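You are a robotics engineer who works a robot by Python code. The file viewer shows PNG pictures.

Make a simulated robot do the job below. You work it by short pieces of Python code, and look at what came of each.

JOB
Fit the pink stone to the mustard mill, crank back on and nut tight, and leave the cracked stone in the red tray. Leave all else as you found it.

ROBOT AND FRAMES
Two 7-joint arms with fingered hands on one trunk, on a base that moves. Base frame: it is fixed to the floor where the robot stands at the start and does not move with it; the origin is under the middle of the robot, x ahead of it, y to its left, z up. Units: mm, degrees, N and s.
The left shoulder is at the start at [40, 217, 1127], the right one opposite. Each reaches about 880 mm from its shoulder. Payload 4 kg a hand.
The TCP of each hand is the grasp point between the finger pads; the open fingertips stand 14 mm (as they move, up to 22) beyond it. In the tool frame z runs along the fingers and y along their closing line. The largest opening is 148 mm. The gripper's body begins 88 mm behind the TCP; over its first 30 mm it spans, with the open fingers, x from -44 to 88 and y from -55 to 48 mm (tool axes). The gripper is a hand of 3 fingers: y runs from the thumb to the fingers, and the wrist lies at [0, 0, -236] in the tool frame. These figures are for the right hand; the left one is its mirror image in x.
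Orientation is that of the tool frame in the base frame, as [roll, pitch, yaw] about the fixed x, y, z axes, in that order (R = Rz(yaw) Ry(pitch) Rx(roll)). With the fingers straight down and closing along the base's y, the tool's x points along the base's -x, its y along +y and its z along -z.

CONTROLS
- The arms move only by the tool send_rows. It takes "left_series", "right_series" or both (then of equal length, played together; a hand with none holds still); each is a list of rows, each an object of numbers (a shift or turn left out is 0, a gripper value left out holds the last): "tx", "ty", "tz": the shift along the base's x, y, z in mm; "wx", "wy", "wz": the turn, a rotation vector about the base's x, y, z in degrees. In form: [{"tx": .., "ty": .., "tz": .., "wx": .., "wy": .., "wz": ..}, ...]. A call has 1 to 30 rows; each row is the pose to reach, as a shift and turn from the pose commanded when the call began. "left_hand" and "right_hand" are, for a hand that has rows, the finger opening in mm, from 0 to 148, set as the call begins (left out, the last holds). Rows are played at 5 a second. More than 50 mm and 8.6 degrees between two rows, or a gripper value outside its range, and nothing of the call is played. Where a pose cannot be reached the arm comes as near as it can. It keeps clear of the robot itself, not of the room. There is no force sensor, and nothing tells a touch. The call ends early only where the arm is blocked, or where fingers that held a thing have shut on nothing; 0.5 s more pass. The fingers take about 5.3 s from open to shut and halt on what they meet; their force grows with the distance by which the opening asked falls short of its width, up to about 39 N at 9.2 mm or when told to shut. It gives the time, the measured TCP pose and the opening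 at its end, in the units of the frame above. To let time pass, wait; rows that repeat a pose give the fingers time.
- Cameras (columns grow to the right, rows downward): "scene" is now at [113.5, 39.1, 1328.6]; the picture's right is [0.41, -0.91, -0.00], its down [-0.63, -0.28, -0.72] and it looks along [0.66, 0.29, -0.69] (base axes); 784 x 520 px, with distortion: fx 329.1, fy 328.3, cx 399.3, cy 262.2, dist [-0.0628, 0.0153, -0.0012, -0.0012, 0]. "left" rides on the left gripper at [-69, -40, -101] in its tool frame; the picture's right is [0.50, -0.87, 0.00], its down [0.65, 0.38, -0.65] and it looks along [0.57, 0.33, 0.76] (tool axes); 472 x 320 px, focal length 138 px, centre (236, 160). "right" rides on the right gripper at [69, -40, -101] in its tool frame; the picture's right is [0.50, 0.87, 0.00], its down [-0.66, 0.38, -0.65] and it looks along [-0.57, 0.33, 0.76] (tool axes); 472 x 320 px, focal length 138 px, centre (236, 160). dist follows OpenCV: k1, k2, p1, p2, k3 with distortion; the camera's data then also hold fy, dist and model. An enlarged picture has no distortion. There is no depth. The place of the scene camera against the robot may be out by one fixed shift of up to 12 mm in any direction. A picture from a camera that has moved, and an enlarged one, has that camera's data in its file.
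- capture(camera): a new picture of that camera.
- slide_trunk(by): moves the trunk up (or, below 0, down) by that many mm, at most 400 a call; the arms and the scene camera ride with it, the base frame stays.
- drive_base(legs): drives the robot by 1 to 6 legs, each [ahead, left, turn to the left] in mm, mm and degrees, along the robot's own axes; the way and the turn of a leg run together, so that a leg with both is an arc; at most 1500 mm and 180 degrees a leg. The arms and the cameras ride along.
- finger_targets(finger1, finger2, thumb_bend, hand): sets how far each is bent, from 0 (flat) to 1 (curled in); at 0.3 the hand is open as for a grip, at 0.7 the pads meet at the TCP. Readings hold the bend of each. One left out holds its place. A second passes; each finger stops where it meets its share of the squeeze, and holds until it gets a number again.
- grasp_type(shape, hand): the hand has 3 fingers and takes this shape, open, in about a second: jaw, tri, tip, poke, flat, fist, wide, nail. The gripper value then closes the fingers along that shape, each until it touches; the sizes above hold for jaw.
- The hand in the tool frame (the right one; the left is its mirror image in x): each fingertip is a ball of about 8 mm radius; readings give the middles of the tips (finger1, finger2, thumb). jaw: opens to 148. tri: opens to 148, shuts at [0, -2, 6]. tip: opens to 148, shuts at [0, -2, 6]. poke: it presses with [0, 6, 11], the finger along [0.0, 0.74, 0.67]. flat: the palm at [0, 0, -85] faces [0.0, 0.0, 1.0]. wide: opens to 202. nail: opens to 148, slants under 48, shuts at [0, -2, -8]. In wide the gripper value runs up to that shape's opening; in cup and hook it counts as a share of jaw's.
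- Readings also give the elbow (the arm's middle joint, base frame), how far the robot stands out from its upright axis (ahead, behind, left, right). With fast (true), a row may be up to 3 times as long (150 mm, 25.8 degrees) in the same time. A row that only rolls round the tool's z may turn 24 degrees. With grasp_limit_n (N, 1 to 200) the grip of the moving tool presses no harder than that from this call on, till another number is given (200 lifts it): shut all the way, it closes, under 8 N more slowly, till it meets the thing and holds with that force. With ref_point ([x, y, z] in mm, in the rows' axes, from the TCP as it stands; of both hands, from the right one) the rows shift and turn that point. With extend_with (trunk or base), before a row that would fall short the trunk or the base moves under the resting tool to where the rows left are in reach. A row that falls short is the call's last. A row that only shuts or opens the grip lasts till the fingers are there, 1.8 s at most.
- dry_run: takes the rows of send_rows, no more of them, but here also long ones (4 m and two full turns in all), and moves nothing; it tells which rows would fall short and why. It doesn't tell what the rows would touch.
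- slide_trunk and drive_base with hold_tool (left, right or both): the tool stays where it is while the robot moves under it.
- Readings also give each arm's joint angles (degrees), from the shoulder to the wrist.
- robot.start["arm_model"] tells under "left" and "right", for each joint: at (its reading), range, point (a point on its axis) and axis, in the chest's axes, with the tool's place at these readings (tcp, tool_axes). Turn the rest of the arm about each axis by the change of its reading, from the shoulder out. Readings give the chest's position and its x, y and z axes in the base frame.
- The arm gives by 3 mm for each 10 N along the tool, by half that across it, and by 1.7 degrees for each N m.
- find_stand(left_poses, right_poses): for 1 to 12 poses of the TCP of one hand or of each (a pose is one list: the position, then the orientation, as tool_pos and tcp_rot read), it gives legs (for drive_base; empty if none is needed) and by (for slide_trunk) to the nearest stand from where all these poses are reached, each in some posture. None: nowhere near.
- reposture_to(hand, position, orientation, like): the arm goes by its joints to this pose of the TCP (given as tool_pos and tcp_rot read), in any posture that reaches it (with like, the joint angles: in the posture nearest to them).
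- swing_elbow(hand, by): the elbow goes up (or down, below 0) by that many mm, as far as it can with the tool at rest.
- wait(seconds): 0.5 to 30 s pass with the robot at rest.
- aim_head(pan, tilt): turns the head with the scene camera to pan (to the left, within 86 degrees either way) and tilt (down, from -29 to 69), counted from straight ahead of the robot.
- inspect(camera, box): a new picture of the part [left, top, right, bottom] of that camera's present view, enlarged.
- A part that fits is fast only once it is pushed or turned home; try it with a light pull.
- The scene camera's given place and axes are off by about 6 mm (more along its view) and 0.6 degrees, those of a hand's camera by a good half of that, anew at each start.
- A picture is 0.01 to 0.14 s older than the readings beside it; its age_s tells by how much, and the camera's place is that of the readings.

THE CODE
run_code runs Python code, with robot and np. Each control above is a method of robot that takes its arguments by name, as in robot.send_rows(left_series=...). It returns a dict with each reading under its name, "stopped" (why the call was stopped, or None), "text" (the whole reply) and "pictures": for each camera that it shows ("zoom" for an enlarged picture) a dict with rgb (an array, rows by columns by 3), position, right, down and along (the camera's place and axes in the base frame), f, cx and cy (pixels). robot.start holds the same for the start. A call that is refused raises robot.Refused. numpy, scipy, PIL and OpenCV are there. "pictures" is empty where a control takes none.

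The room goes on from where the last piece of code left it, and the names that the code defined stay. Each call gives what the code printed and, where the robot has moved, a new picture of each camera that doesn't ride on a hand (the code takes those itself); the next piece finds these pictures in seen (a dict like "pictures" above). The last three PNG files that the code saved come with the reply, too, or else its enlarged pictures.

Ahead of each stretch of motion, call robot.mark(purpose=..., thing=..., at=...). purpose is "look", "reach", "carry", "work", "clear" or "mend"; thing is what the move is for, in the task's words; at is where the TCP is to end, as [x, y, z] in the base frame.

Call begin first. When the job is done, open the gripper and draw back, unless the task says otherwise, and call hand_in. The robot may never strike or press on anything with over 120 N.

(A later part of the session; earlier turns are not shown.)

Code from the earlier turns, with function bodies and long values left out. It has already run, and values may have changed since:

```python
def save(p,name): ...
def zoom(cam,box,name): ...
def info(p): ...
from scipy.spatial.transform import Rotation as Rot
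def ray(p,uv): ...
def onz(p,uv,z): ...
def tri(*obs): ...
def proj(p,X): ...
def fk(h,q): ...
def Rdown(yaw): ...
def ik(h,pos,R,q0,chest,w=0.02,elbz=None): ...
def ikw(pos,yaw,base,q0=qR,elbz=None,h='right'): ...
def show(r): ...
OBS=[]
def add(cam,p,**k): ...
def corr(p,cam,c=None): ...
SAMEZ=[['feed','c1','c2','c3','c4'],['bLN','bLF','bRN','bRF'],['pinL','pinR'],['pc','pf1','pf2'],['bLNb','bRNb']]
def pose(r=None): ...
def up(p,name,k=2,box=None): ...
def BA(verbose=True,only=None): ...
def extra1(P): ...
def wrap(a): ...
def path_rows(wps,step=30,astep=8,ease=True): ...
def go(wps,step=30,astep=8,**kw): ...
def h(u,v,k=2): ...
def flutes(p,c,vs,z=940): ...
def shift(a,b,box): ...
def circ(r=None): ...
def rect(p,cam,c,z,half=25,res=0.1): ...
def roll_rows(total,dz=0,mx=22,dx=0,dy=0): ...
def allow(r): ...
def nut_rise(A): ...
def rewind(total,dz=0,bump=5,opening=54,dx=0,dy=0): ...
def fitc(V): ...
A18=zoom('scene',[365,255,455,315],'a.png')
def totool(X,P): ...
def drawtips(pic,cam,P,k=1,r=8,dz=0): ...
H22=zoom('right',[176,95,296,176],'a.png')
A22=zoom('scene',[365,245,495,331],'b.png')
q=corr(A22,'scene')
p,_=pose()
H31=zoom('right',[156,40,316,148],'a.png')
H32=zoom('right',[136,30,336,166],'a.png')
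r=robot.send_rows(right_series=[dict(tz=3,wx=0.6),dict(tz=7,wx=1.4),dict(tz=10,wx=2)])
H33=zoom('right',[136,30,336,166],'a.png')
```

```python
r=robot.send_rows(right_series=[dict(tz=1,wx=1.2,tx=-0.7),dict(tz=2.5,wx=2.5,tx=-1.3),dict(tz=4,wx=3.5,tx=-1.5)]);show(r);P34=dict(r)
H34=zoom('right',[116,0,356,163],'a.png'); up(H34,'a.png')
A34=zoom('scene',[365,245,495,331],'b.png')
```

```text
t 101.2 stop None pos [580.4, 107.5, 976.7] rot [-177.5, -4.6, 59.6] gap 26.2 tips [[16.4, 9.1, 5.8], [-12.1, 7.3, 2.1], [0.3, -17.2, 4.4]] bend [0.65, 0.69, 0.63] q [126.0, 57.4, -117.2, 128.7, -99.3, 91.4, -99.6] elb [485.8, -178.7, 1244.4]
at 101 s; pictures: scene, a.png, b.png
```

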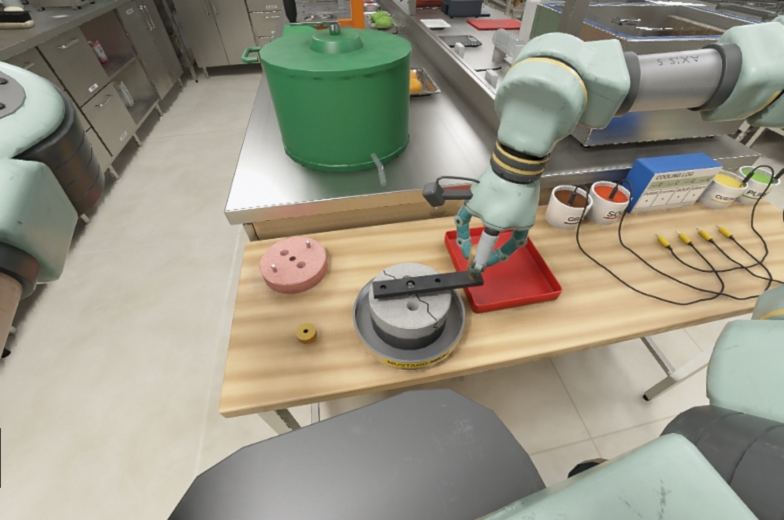

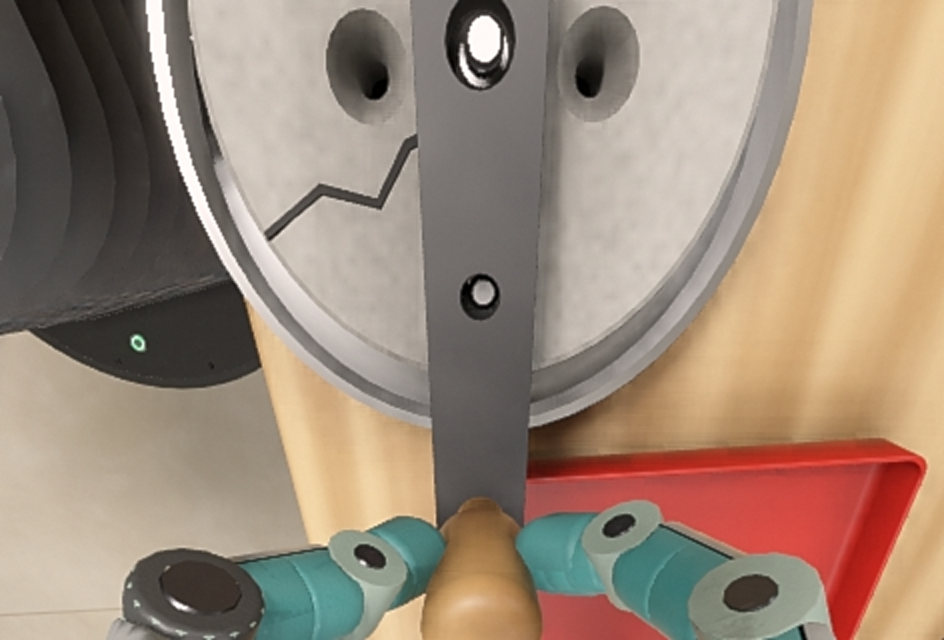

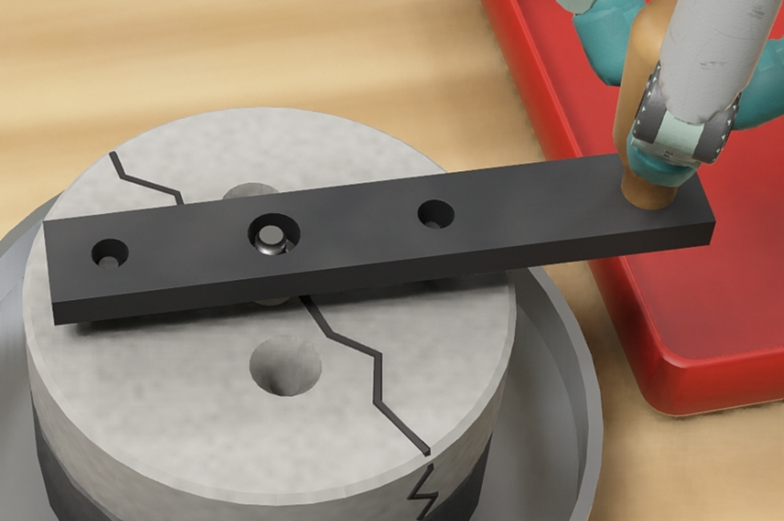

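```python
robot.mark(purpose='carry',thing='crank',at=[745,135,872])
p,_=pose()
rows=path_rows([[0,0,45,0],[745-p[0],135-p[1],45,0],[745-p[0],135-p[1],880-p[2],0]],step=20)
for i,w in enumerate(rows): w['wx']=min(1.5,0.75*(i+1))
print(len(rows),rows[:4])
r=robot.send_rows(right_series=rows);show(r);P35=dict(r)
H35=zoom('right',[116,0,356,163],'a.png'); up(H35,'a.png')
A35=zoom('scene',[335,200,465,286],'b.png')
```

```text
19 [{'tx': 0.0, 'ty': 0.0, 'tz': 9.48002511447179, 'wz': 0.0, 'wx': 0.75}, {'tx': 0.2985484228487569, 'ty': 0.04987898923657846, 'tz': 28.42764013543051, 'wz': 0.0, 'wx': 1.5}, {'tx': 11.03618877826904, 'ty': 1.8438346986779985, 'tz': 42.67646163061626, 'wz': 0.0, 'wx': 1.5}, {'tx': 29.455878976903502, 'ty': 4.9212434499686895, 'tz': 45.0, 'wz': 0.0, 'wx': 1.5}]
t 105.5 stop None pos [744.8, 136.0, 880.7] rot [-176.5, -5.9, 59.9] gap 26.2 tips [[15.7, 9.3, 3.6], [-12.1, 7.3, 2.1], [0.3, -17.2, 4.4]] bend [0.65, 0.69, 0.63] q [106.6, 43.3, -118.4, 91.5, -96.5, 79.5, -118.7] elb [561.1, -98.5, 1192.6]
at 105 s; pictures: scene, a.png, b.png
```

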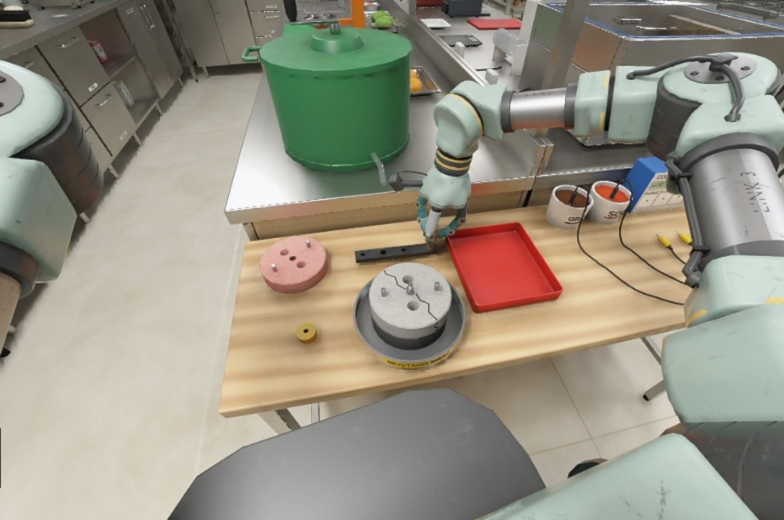

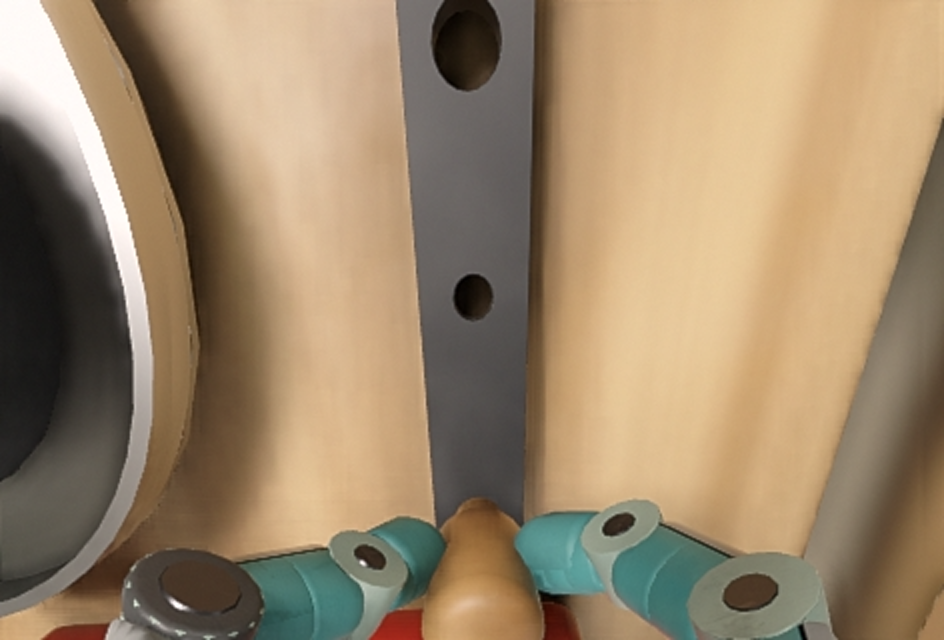

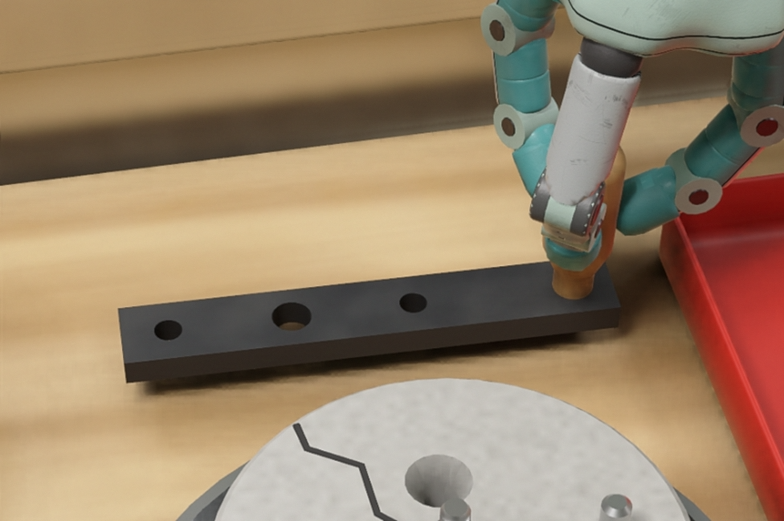

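```python
print(tri((corr(A35,'scene'),(291.5,316)),(corr(H35,'right'),h(466,42))),tri((corr(A35,'scene'),(413,302.5)),(corr(H35,'right'),h(473,297))))
r=robot.send_rows(right_series=[dict(tz=z) for z in (-4,-8,-10,-11)]);show(r);P36=dict(r)
A36=zoom('scene',[335,200,465,286],'b.png')
robot.mark(purpose='clear',thing='crank',at=[745,135,870])
r=robot.send_rows(right_series=[dict(tz=0)],right_hand=60);show(r);P37=dict(r)
H37=zoom('right',[116,0,356,163],'a.png'); up(H37,'a.png')
A37=zoom('scene',[335,200,465,286],'b.png')
A38=zoom('scene',[425,215,575,315],'c.png')
```

```text
(array([740.3, 236.1, 840. ]), [1.4, 1.4]) (array([741.9, 193.9, 838.3]), [1.3, 1.3])
t 106.9 stop None pos [745.2, 136.2, 870.3] rot [-176.6, -6.1, 59.9] gap 26.2 tips [[15.7, 9.3, 3.6], [-12.1, 7.3, 2.1], [0.3, -17.2, 4.4]] bend [0.65, 0.69, 0.63] q [105.2, 43.2, -118.4, 91.3, -97.0, 78.3, -118.1] elb [563.3, -95.3, 1186.5]
t 108.3 stop None pos [744.1, 136.0, 868.6] rot [-176.4, -6.3, 59.9] gap 59.8 tips [[33.8, 18.0, 6.2], [-32.9, 18.7, 6.0], [0.6, -36.8, 6.2]] bend [0.53, 0.54, 0.54] q [105.0, 43.3, -118.3, 91.1, -96.8, 78.2, -118.4] elb [562.8, -94.3, 1185.7]
at 108 s; pictures: scene, a.png, b.png, c.png
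```

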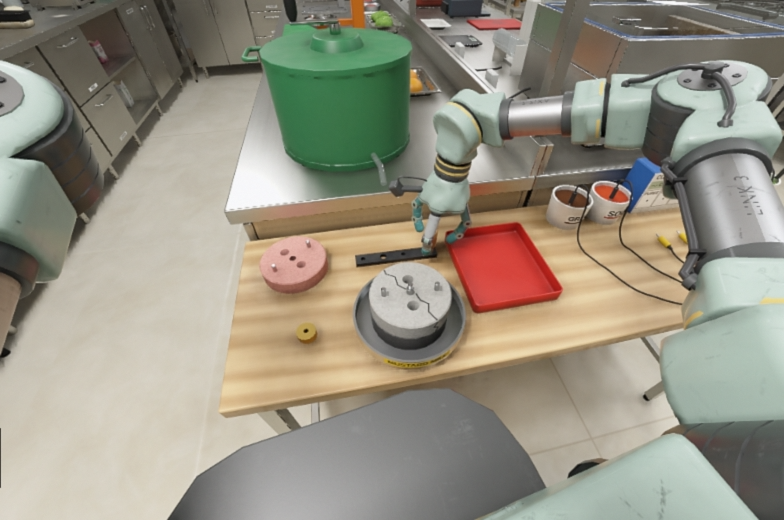

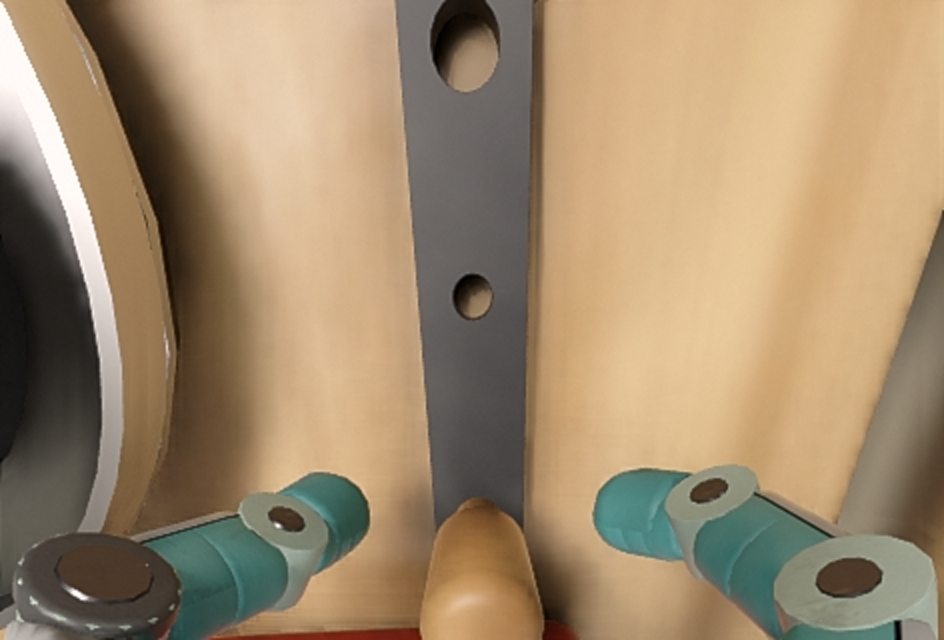

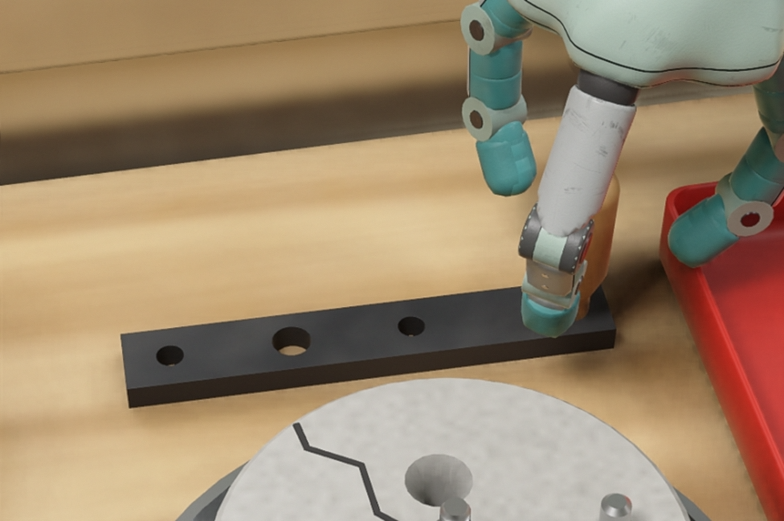

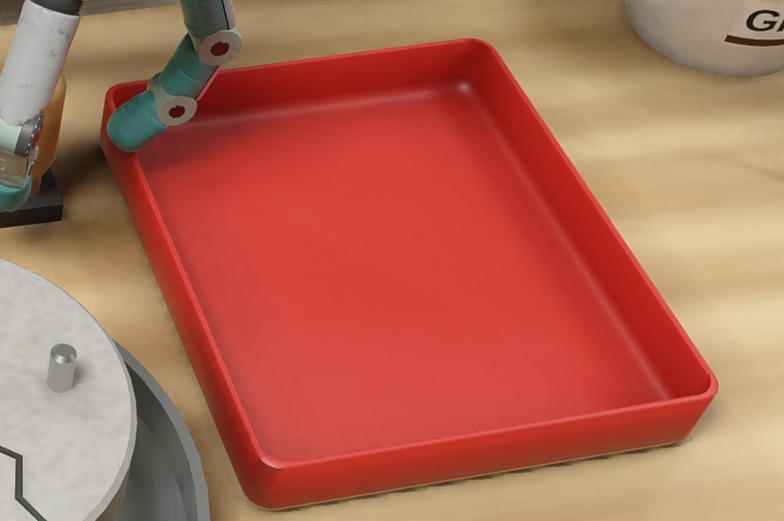

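```python
add('scene',A37,kc=(291.5,341),kp=(411,326));add('right',H37,kc=h(465,47),kp=h(473,298))
add('scene',A18,sp=(403,252));add('right',H22,sp=h(580,287),pinR=h(388,529))
SAMEZ.append(['kc','kp'])
PT=BA(only=['nut','sp','pinL','pinR','feed','bLN','pc','ppF','ppN','kc','kp'])
q=corr(A38,'scene')
for z in (842,845):
    print(z,[onz(q,uv,z)[:2] for uv in ((300,466),(660,400),(700,355),(497,55),(440,41),(240,67),(135,170),(245,420))])
print('foot',[onz(q,uv,819)[:2] for uv in ((300,508),(650,447),(235,480),(120,190))])
print('floor',[onz(q,uv,821)[:2] for uv in ((465,88),(665,395),(200,126))])
```

```text
{'scene': array([-3.02, -4.31, -6.92,  0.17,  0.29,  0.01]), 'right': array([ 0.02,  0.54, -0.5 , -0.17, -0.48, -0.29])} [1.34 1.89 2.42 0.15 0.13 0.13 0.49 1.55 1.87 0.08 0.14 0.12]
bLN [568.32 266.13 920.52] [1.07 0.76 2.49] [0.7, 0.4]
feed [554.74 207.87 911.22] [0.29 0.32 2.44] [0.7, 0.4, 1.1, 1.7, 1.7, 0.2, 2.1, 1.9]
kc [740.97 236.46 828.04] [0.41 0.66 2.8 ] [1.3, 0.2]
kp [742.57 194.41 828.01] [0.45 0.54 2.8 ] [1.3, 0.3]
nut [580.98 208.19 942.43] [0.47 0.42 2.49] [0.3, 0.7, 1.1, 1.5, 1.7, 1.6, 1.7]
pc [739.02 414.91 850.95] [1.35 1.15 2.81] [0.1, 0.1]
pinL [580.83 249.48 927.34] [0.45 0.48 2.45] [0.9, 0.6, 1.5, 1.8, 0.8, 0.5]
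pinR [581.21 166.06 927.39] [0.39 0.32 2.44] [0.6, 1.1, 0.4, 0.4, 0.8, 1.7, 1.2, 5.0]
ppF [766.67 383.69 866.89] [1.22 0.96 2.59] [0.4, 0.2, 0.6]
ppN [711.24 446.54 866.89] [1.85 0.5  2.58] [1.3, 0.3]
sp [585.23 206.39 927.02] [1.13 1.   3.46] [0.6, 0.3]
842 [array([583.67,  72.24]), array([593.21, -65.87]), array([610.69, -89.99]), array([779.77, -80.41]), array([792.03, -59.12]), array([787.65,  33.05]), array([733.06,  93.55]), array([605.51,  85.55])]
845 [array([581.77,  73.46]), array([591.25, -63.79]), array([608.62, -87.76]), array([776.66, -78.24]), array([788.84, -57.09]), array([784.49,  34.52]), array([730.23,  94.64]), array([603.47,  86.7 ])]
foot [array([580.77,  68.51]), array([588.36, -68.28]), array([595.66,  88.2 ]), array([744.06,  94.35])]
floor [array([782.47, -72.78]), array([608.91, -83.36]), array([775.12,  51.13])]
at 108 s; pictures: none, as the robot has not moved
```

```python
OBS[:]=[o for o in OBS if o[0]!='sp' and o[2] is not H22]
PT=BA(False)
def Rx(a): return Rot.from_euler('x',a,degrees=True).as_matrix()
def rows2(wps,Rt,Rc,step=25,p=None):
    """wps: absolute xyz + fraction of the turn"""
    p=pose()[0] if p is None else np.array(p,float)
    rv=np.degrees(Rot.from_matrix(Rt@Rc.T).as_rotvec());a=np.linalg.norm(rv)+1e-9
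    rows=path_rows([list(np.array(w[:3])-p)+[w[3]*a] for w in wps],step,8)
    for w in rows:
        v=rv*w['wz']/a;w['wx'],w['wy'],w['wz']=map(float,v)
    return rows
robot.mark(purpose='reach',thing='cracked stone',at=[581,208.3,902])
rows=rows2([[744.7,136,965,0.35],[581,208.3,965,1],[581,208.3,902,1]],Rdown(93),Rx(7)@Rdown(60),step=17,p=[744.7,136,869.4])
print(len(rows))
r=robot.send_rows(right_series=rows,right_hand=148);show(r);P39=dict(r)
h39=robot.capture(camera='right')['pictures']['right'];up(h39,'a.png')
A39=zoom('scene',[335,245,485,345],'b.png')
```

```text
21
t 113.1 stop None pos [581.8, 209.1, 901.9] rot [-179.8, -0.1, 93.1] gap 147.0 tips [[71.1, 41.5, 6.1], [-70.3, 40.4, 6.1], [-0.2, -82.1, 5.9]] bend [0.3, 0.31, 0.3] q [112.9, 35.7, -116.9, 124.5, -104.9, 81.7, -111.8] elb [565.7, -52.8, 1236.0]
at 113 s; pictures: scene, a.png, b.png
```

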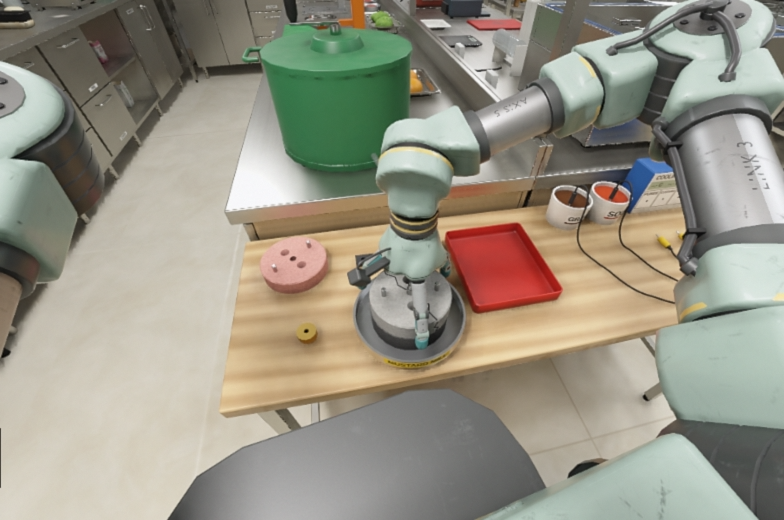

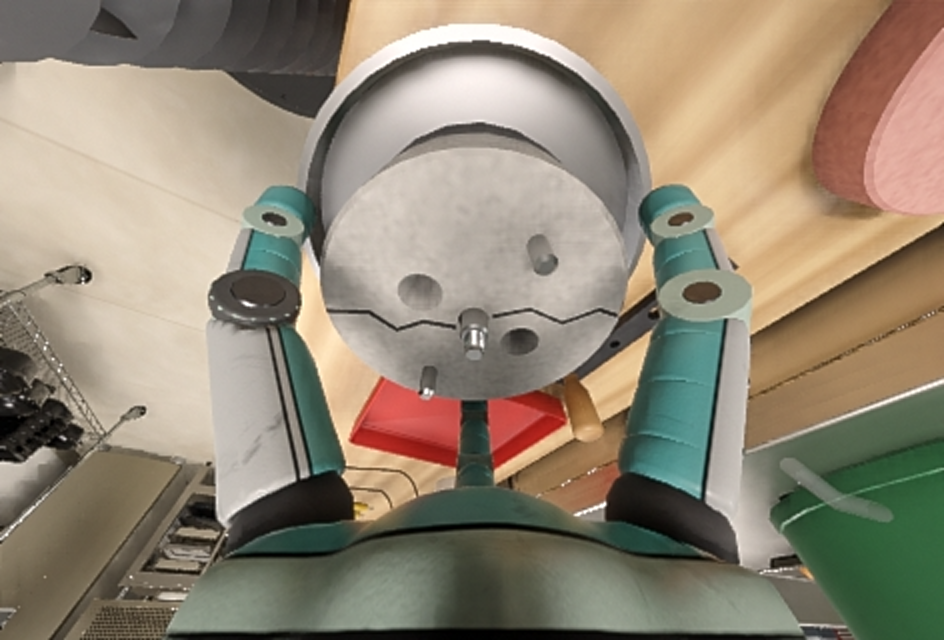

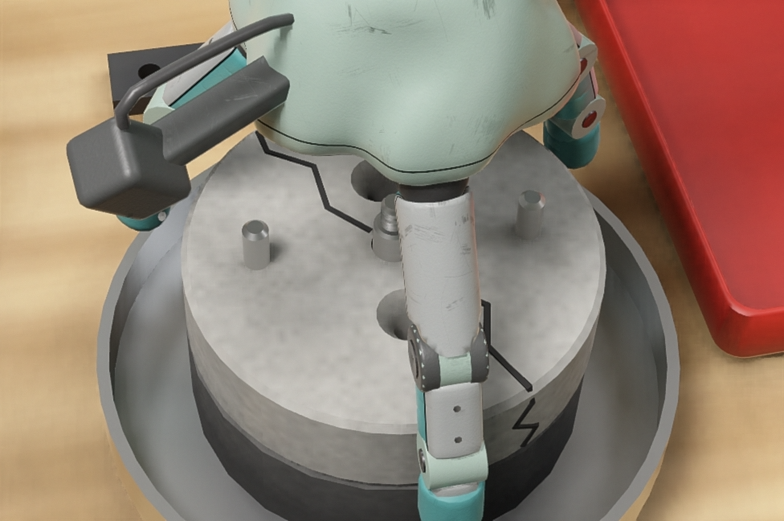

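```python
H39=zoom('right',[176,110,296,191],'c.png'); up(H39,'c.png')
r=robot.send_rows(right_series=[dict(tz=0)],right_hand=119);show(r);print(circ());P40=dict(r)
H40=zoom('right',[176,110,296,191],'b.png'); up(H40,'b.png')
robot.mark(purpose='carry',thing='cracked stone',at=[688,3,843])
if 122<r['right_finger_gap']<134:
    r=robot.send_rows(right_series=[dict(tz=z) for z in (3,8,13,16)]);show(r);print(circ());P41=dict(r)
A41=zoom('scene',[335,255,485,355],'a.png')
```

```text
t 114.5 stop None pos [582.1, 209.0, 901.9] rot [-179.7, -0.1, 93.1] gap 123.6 tips [[58.5, 33.5, 7.1], [-59.8, 35.2, 6.1], [-0.5, -69.8, 6.7]] bend [0.38, 0.37, 0.36] q [112.9, 35.8, -116.9, 124.4, -104.8, 81.6, -112.0] elb [565.7, -52.8, 1236.0]
(array([-1.16, -0.93]), 68.9, array([581.2 , 207.8 , 895.27]))
t 115.7 stop None pos [580.4, 208.9, 913.5] rot [-179.8, -0.1, 93.1] gap 123.9 tips [[59.1, 34.1, 6.5], [-61.0, 35.2, 6.5], [-0.5, -69.8, 6.7]] bend [0.38, 0.37, 0.36] q [114.3, 35.9, -116.2, 124.8, -103.5, 82.7, -112.6] elb [564.4, -57.3, 1242.8]
(array([-1.27, -0.31]), 69.5, array([580.13, 207.62, 906.93]))
at 116 s; pictures: scene, c.png, b.png, a.png
```

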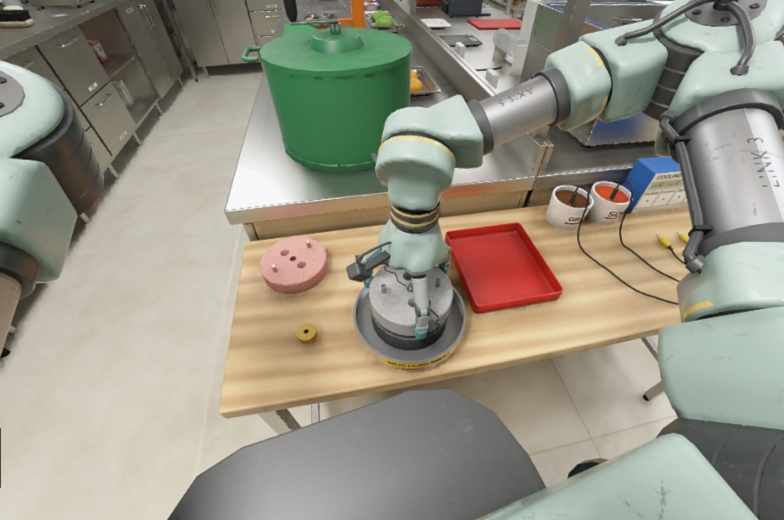

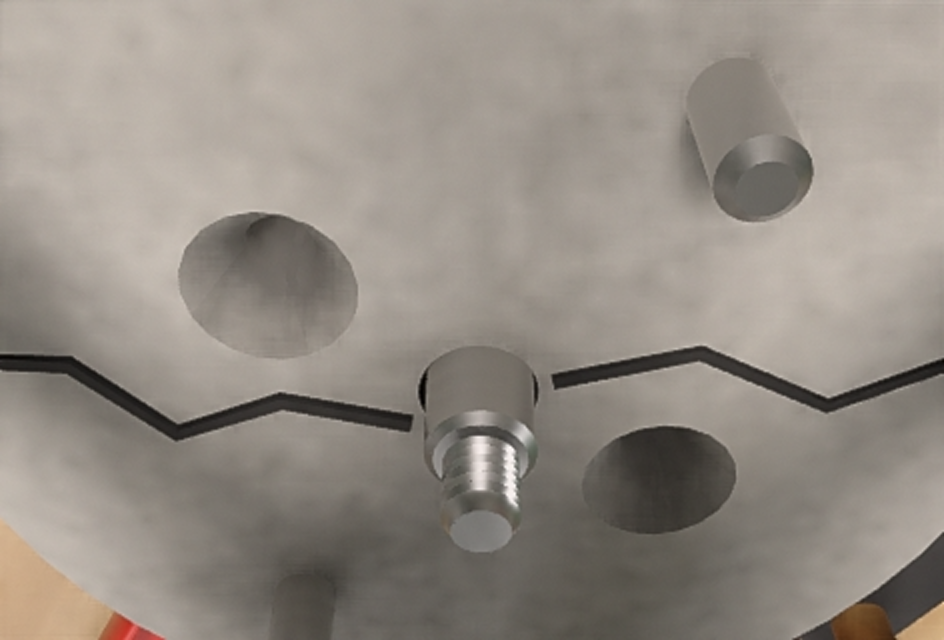

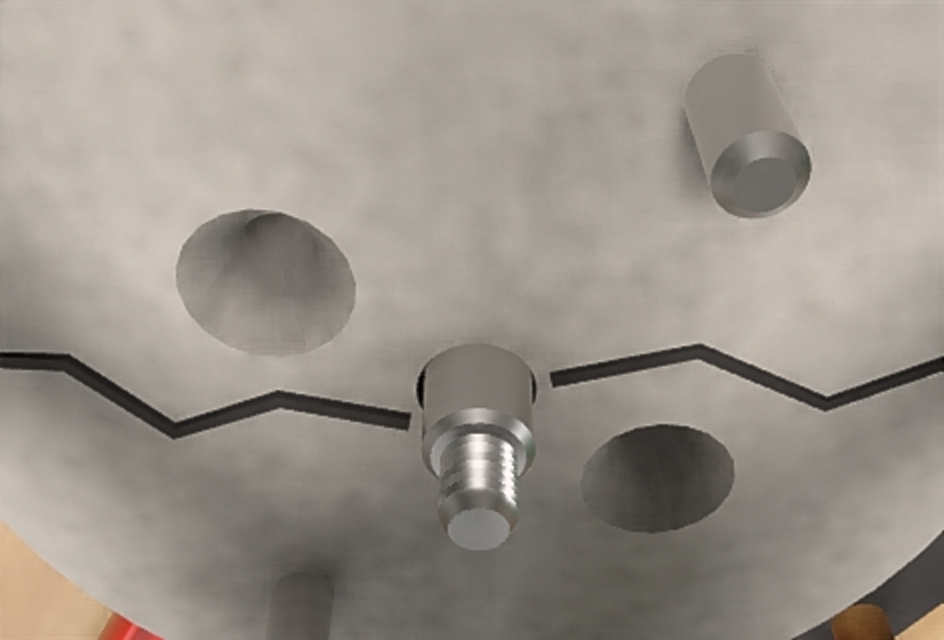

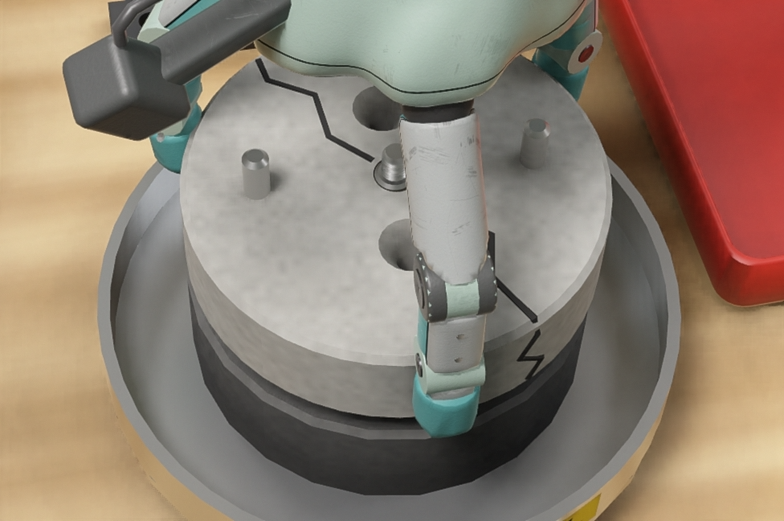

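```python
C=np.array([581.3,208.7,917.9])
rows=[dict(tz=z) for z in (6,16,26,36,46)]
rr=path_rows([[0,0,28,0],[688-C[0],3-C[1],28,0],[688-C[0],3-C[1],856-C[2]-46,0]],step=24)
for w in rr: w['tz']+=46
rows+=rr;print(len(rows))
r=robot.send_rows(right_series=rows);show(r);print(circ());P42=dict(r)
A42=zoom('scene',[425,215,575,315],'a.png')
h42=robot.capture(camera='right')['pictures']['right'];up(h42,'b.png')
H42=zoom('right',[176,110,296,191],'c.png'); up(H42,'c.png')
```

```text
23
t 121.6 stop None pos [686.5, 2.3, 856.3] rot [-179.8, -0.1, 93.1] gap 124.9 tips [[58.5, 33.3, 7.0], [-61.5, 33.4, 6.1], [-0.5, -69.8, 6.7]] bend [0.38, 0.37, 0.36] q [111.3, 60.5, -125.8, 105.1, -108.3, 84.0, -155.3] elb [497.2, -185.2, 1181.8]
(array([-1.53, -0.78]), 69.0, array([685.78,   0.74, 849.7 ]))
at 122 s; pictures: scene, a.png, b.png, c.png
```

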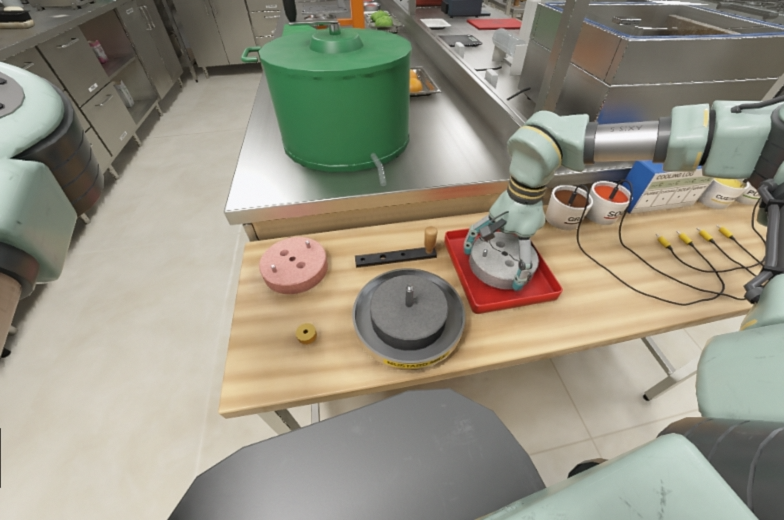

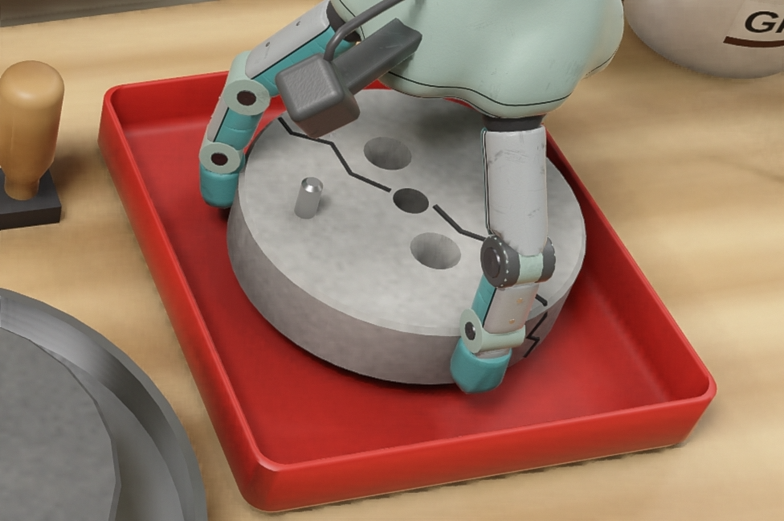

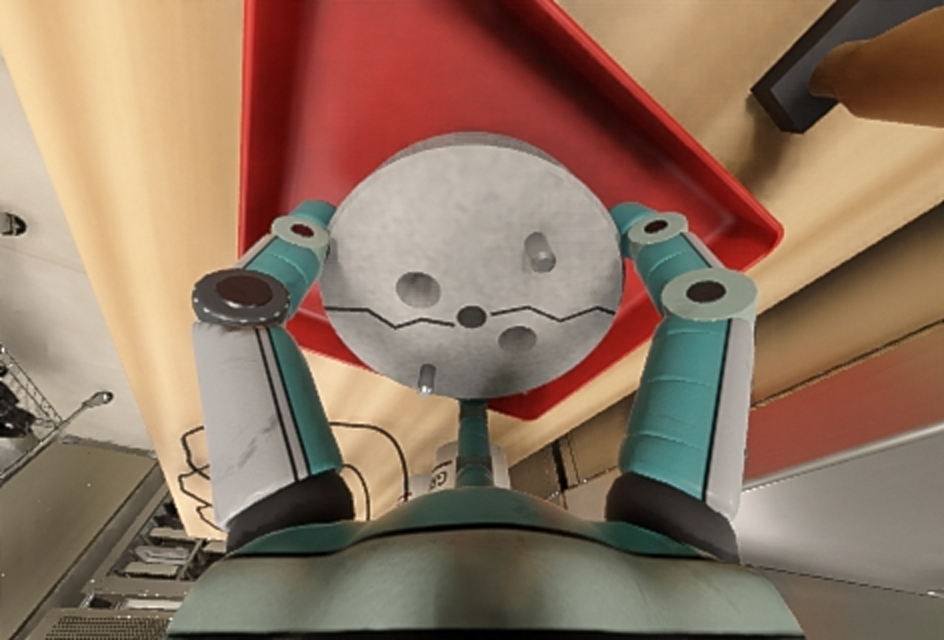

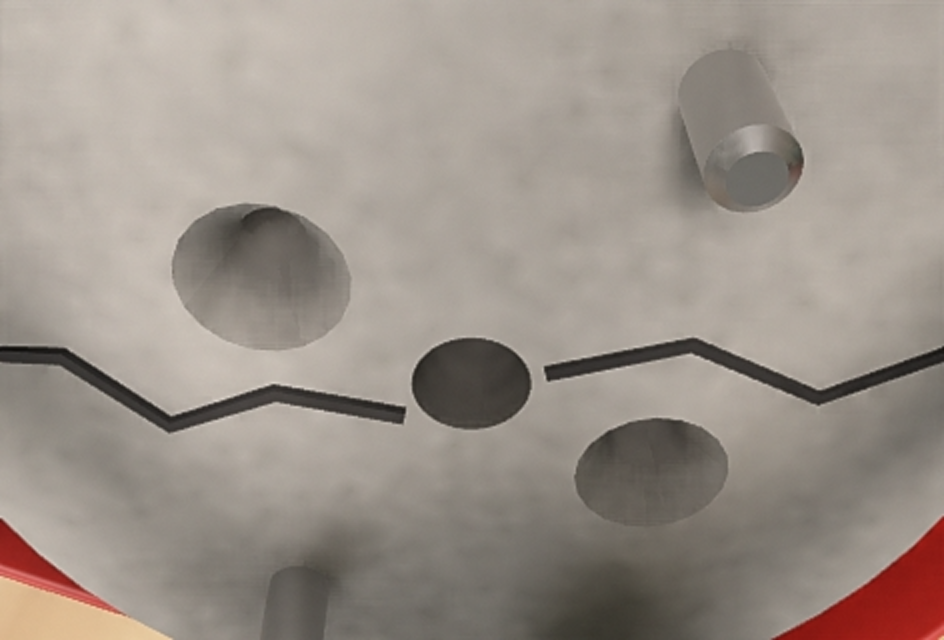

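```python
r=robot.send_rows(right_series=[dict(tz=-12.5*s,tx=2*s,ty=1.5*s) for s in (0.35,0.7,0.9,1)]);show(r)
robot.mark(purpose='clear',thing='cracked stone',at=[689,4,844])
r=robot.send_rows(right_series=[dict(tz=0)],right_hand=138);show(r);P43=dict(r)
H43=zoom('right',[176,110,296,191],'c.png'); up(H43,'c.png')
A43=zoom('scene',[425,215,575,315],'a.png')
A44=zoom('scene',[360,270,470,343],'b.png')
```

```text
t 123.0 stop None pos [688.1, 5.4, 847.5] rot [-179.9, -0.1, 93.1] gap 124.8 tips [[58.5, 33.3, 7.0], [-61.5, 33.4, 6.1], [0.1, -71.0, 7.3]] bend [0.38, 0.37, 0.36] q [109.6, 59.9, -125.6, 104.3, -108.5, 82.5, -154.7] elb [498.9, -185.8, 1179.5]
t 124.4 stop None pos [688.9, 5.1, 844.5] rot [-179.9, -0.1, 93.1] gap 138.0 tips [[66.3, 37.8, 5.8], [-65.8, 37.5, 6.2], [-0.1, -76.4, 6.5]] bend [0.33, 0.33, 0.33] q [109.3, 59.8, -125.5, 104.0, -108.4, 82.3, -154.6] elb [502.1, -184.8, 1176.9]
at 124 s; pictures: scene, c.png, a.png, b.png
```

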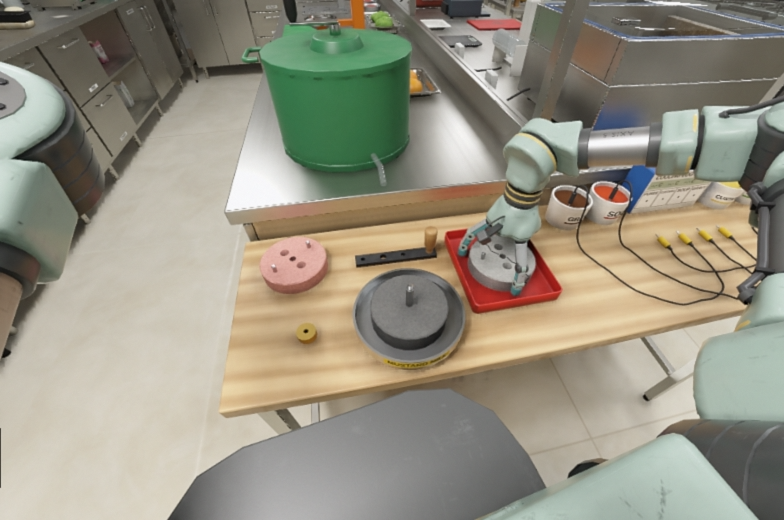

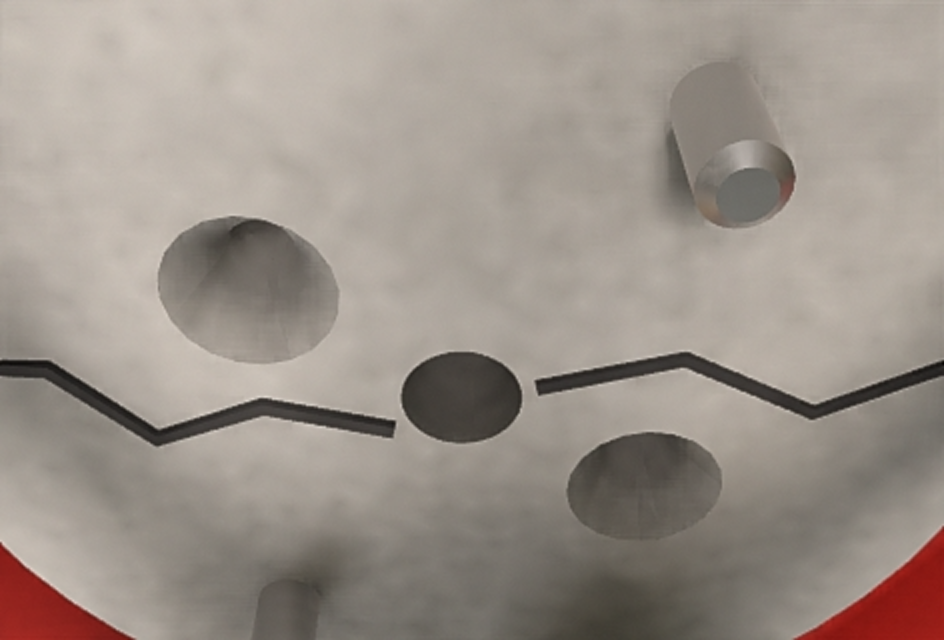

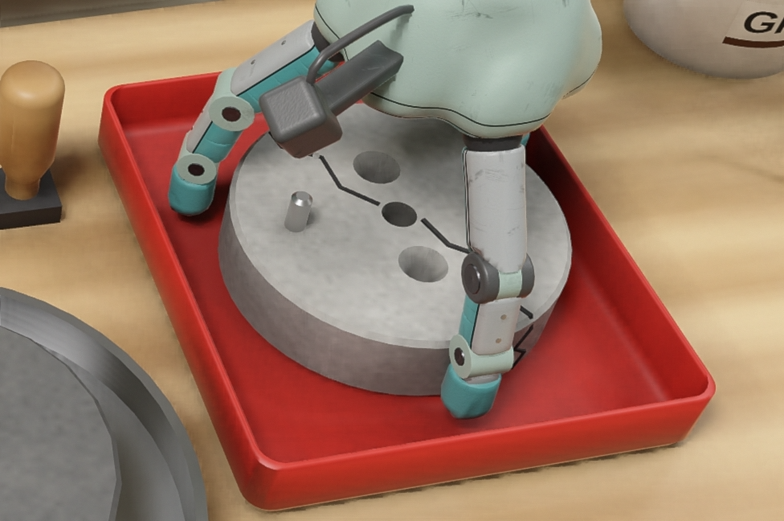

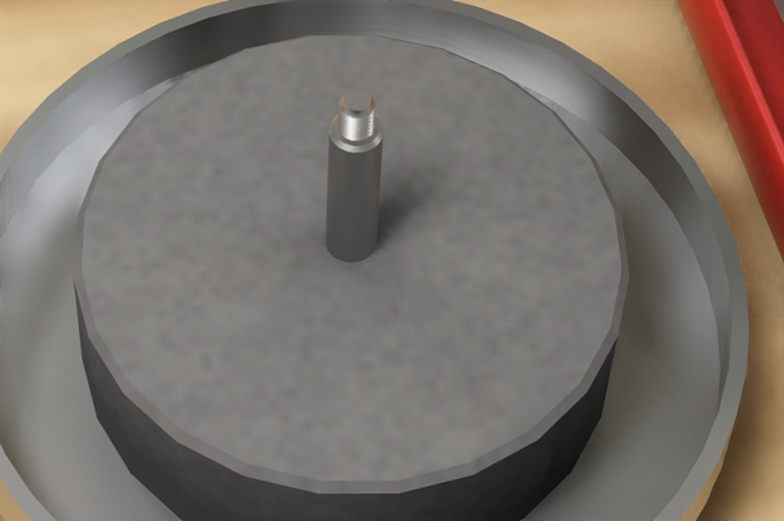

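```python
robot.mark(purpose='reach',thing='pink stone',at=[739,415,842])
rows=rows2([[689,5,945,0],[739,415,945,1],[739,415,880,1]],Rdown(101.4),Rdown(93),step=32,p=[689,5,844])
print(len(rows),robot.dry_run(right_series=rows)['text'])
r=robot.send_rows(right_series=rows,right_hand=143);show(r);P45=dict(r)
H45=zoom('right',[156,80,316,188],'a.png'); up(H45,'a.png')
A45=zoom('scene',[235,215,355,295],'b.png')
```

```text
19 every row is in reach
right fingertips at the last pose, as now bent (base frame): [[763.0, 487.0, 874.0], [790.0, 357.0, 874.0], [664.0, 399.0, 874.0]]
t 129.3 stop None pos [738.4, 413.8, 878.7] rot [179.9, 0.1, 101.5] gap 144.2 tips [[68.4, 39.8, 5.7], [-69.6, 40.0, 6.3], [0.5, -80.3, 6.5]] bend [0.31, 0.31, 0.31] q [99.4, -0.3, -113.1, 57.3, -96.1, 90.6, -153.1] elb [591.6, 175.5, 1171.7]
at 129 s; pictures: scene, a.png, b.png
```

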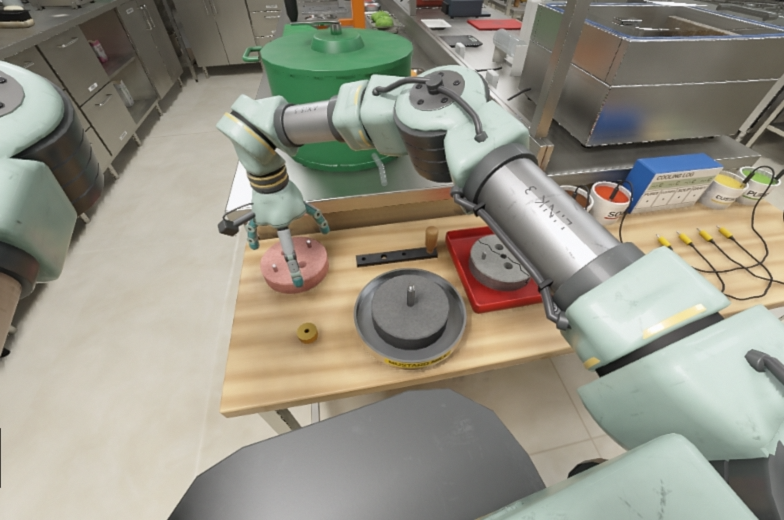

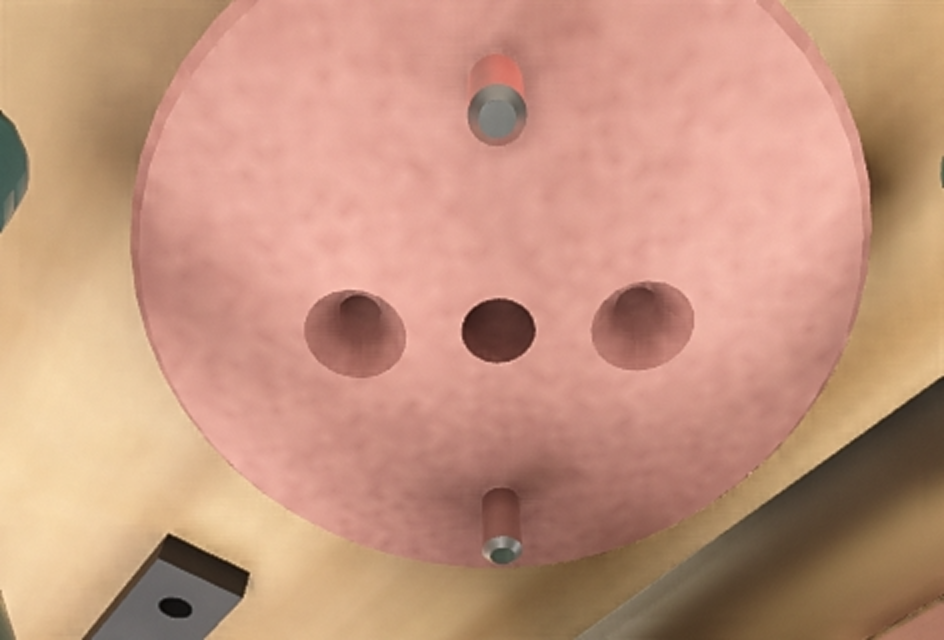

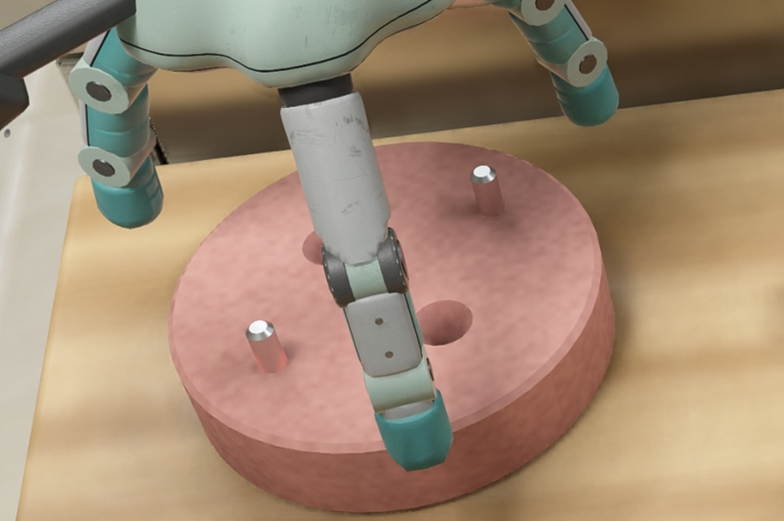

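```python
add('right',H45,pc=h(498.5,331),ppN=h(497,118),ppF=h(502,555),pf1=h(355,335),pf2=h(643,327))
PT=BA(only=['nut','pinL','pinR','feed','pc','ppF','ppN','kc','kp'])
q=corr(H45,'right');c=onz(q,h(498.5,331),PT['pc'][2]);a=onz(q,h(497,118),PT['ppN'][2]);b=onz(q,h(502,555),PT['ppN'][2]);print(c,a,b,np.linalg.norm(a-b),np.degrees(np.arctan2(*(b-a)[1::-1])))
p,_=pose();d=c-p;print(d)
if np.linalg.norm(d[:2])<6:
    rows=[dict(tx=d[0],ty=d[1],tz=z) for z in (-4,-13,-24,-33,-37)]
    r=robot.send_rows(right_series=rows,right_hand=148);show(r)
    if r['right_tool_pos'][2]<845:
        r=robot.send_rows(right_series=[dict(tz=0)],right_hand=119);show(r);print(circ());P46=dict(r)
H46=zoom('right',[176,110,296,191],'a.png'); up(H46,'a.png')
```

```text
{'scene': array([-3.32, -3.82, -6.63,  0.21,  0.3 ,  0.02]), 'right': array([ 0.23,  0.46, -0.33, -0.2 , -0.46, -0.25])} [1.33 1.83 2.25 0.14 0.13 0.12 0.49 1.52 1.83 0.08 0.13 0.11]
feed [554.63 208.1  911.25] [0.29 0.33 2.36] [0.6, 0.4, 1.4, 1.6, 1.7, 0.5, 2.3, 1.4]
kc [741.3  236.38 827.78] [0.41 0.63 2.7 ] [1.1, 0.2]
kp [742.88 194.32 827.76] [0.46 0.52 2.71] [1.1, 0.3]
nut [580.81 208.37 942.53] [0.52 0.43 2.42] [0.3, 0.6, 1.4, 1.5, 1.6, 1.4, 1.6]
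pc [738.57 414.78 851.57] [0.52 0.48 2.41] [0.2, 0.3, 0.1]
pinL [580.74 249.68 927.36] [0.46 0.48 2.39] [0.9, 0.6, 1.4, 1.8, 1.0, 0.6]
pinR [580.82 166.24 927.39] [0.39 0.31 2.37] [0.5, 0.7, 1.2, 0.4, 0.8, 2.2, 0.8]
ppF [766.98 383.98 867.37] [0.58 0.53 2.38] [0.4, 0.4, 1.0, 0.5]
ppN [709.94 445.99 867.55] [0.62 0.53 2.38] [0.9, 2.0, 1.2]
[738.51 414.8  851.57] [709.83 445.57 867.55] [767.15 384.13 867.55] 84.02022006479076 -46.98882713981889
[  0.11   1.   -27.13]
t 130.7 stop None pos [739.7, 415.3, 841.7] rot [179.9, 0.1, 101.5] gap 147.9 tips [[70.5, 40.7, 5.5], [-70.5, 41.3, 6.6], [0.7, -82.6, 5.8]] bend [0.3, 0.3, 0.3] q [95.5, -1.4, -113.9, 54.9, -97.0, 87.8, -152.7] elb [592.8, 182.7, 1148.2]
t 132.1 stop None pos [738.3, 415.0, 843.7] rot [-179.9, -0.1, 101.6] gap 124.7 tips [[59.4, 35.1, 6.8], [-58.2, 34.4, 6.3], [-0.1, -69.3, 6.7]] bend [0.37, 0.38, 0.37] q [95.6, -1.5, -113.9, 54.8, -96.9, 88.0, -153.0] elb [592.2, 181.2, 1150.4]
(array([ 0.81, -0.66]), 68.6, array([737.47, 415.67, 837.1 ]))
at 132 s; pictures: scene, a.png
```

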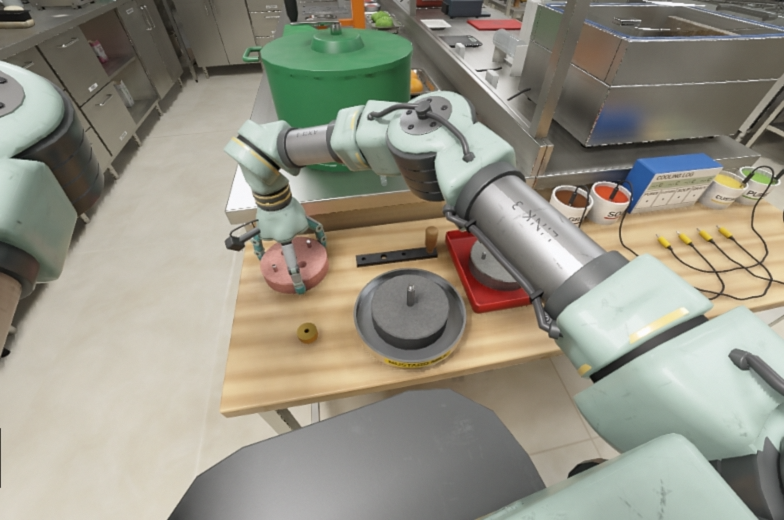

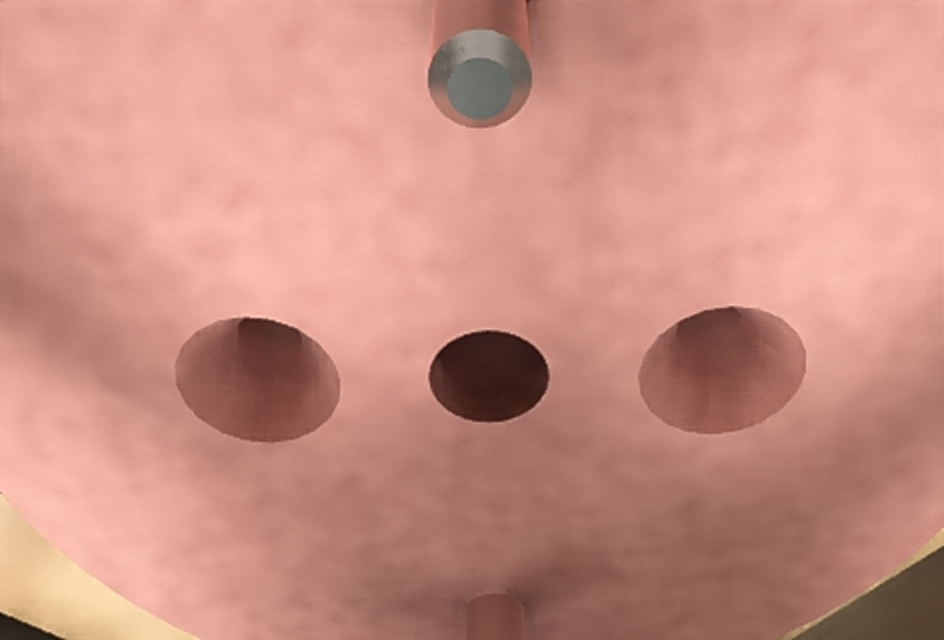

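```python
robot.mark(purpose='carry',thing='pink stone',at=[580.8,208.3,903])
rows=rows2([[738.7,415,975,0.2],[580.8,208.3,975,1],[580.8,208.3,962,1]],Rdown(58.5),Rdown(101.5),step=24,p=[738.7,415,842.3])
r=robot.send_rows(right_series=rows);show(r);print(circ());P47=dict(r)
H47=zoom('right',[176,110,296,191],'a.png'); up(H47,'a.png')
A47=zoom('scene',[335,235,485,335],'b.png')
H48=zoom('right',[136,20,336,156],'c.png'); up(H48,'c.png')
```

```text
t 137.1 stop None pos [581.1, 209.7, 963.7] rot [179.9, 0.1, 58.4] gap 126.1 tips [[59.7, 34.3, 7.3], [-57.5, 34.0, 8.5], [-0.1, -69.3, 6.7]] bend [0.37, 0.38, 0.36] q [116.9, 37.2, -109.2, 123.4, -100.9, 91.8, -83.2] elb [558.6, -62.7, 1257.9]
(array([ 1.19, -0.99]), 68.3, array([580.89, 211.21, 956.2 ]))
at 137 s; pictures: scene, a.png, b.png, c.png
```

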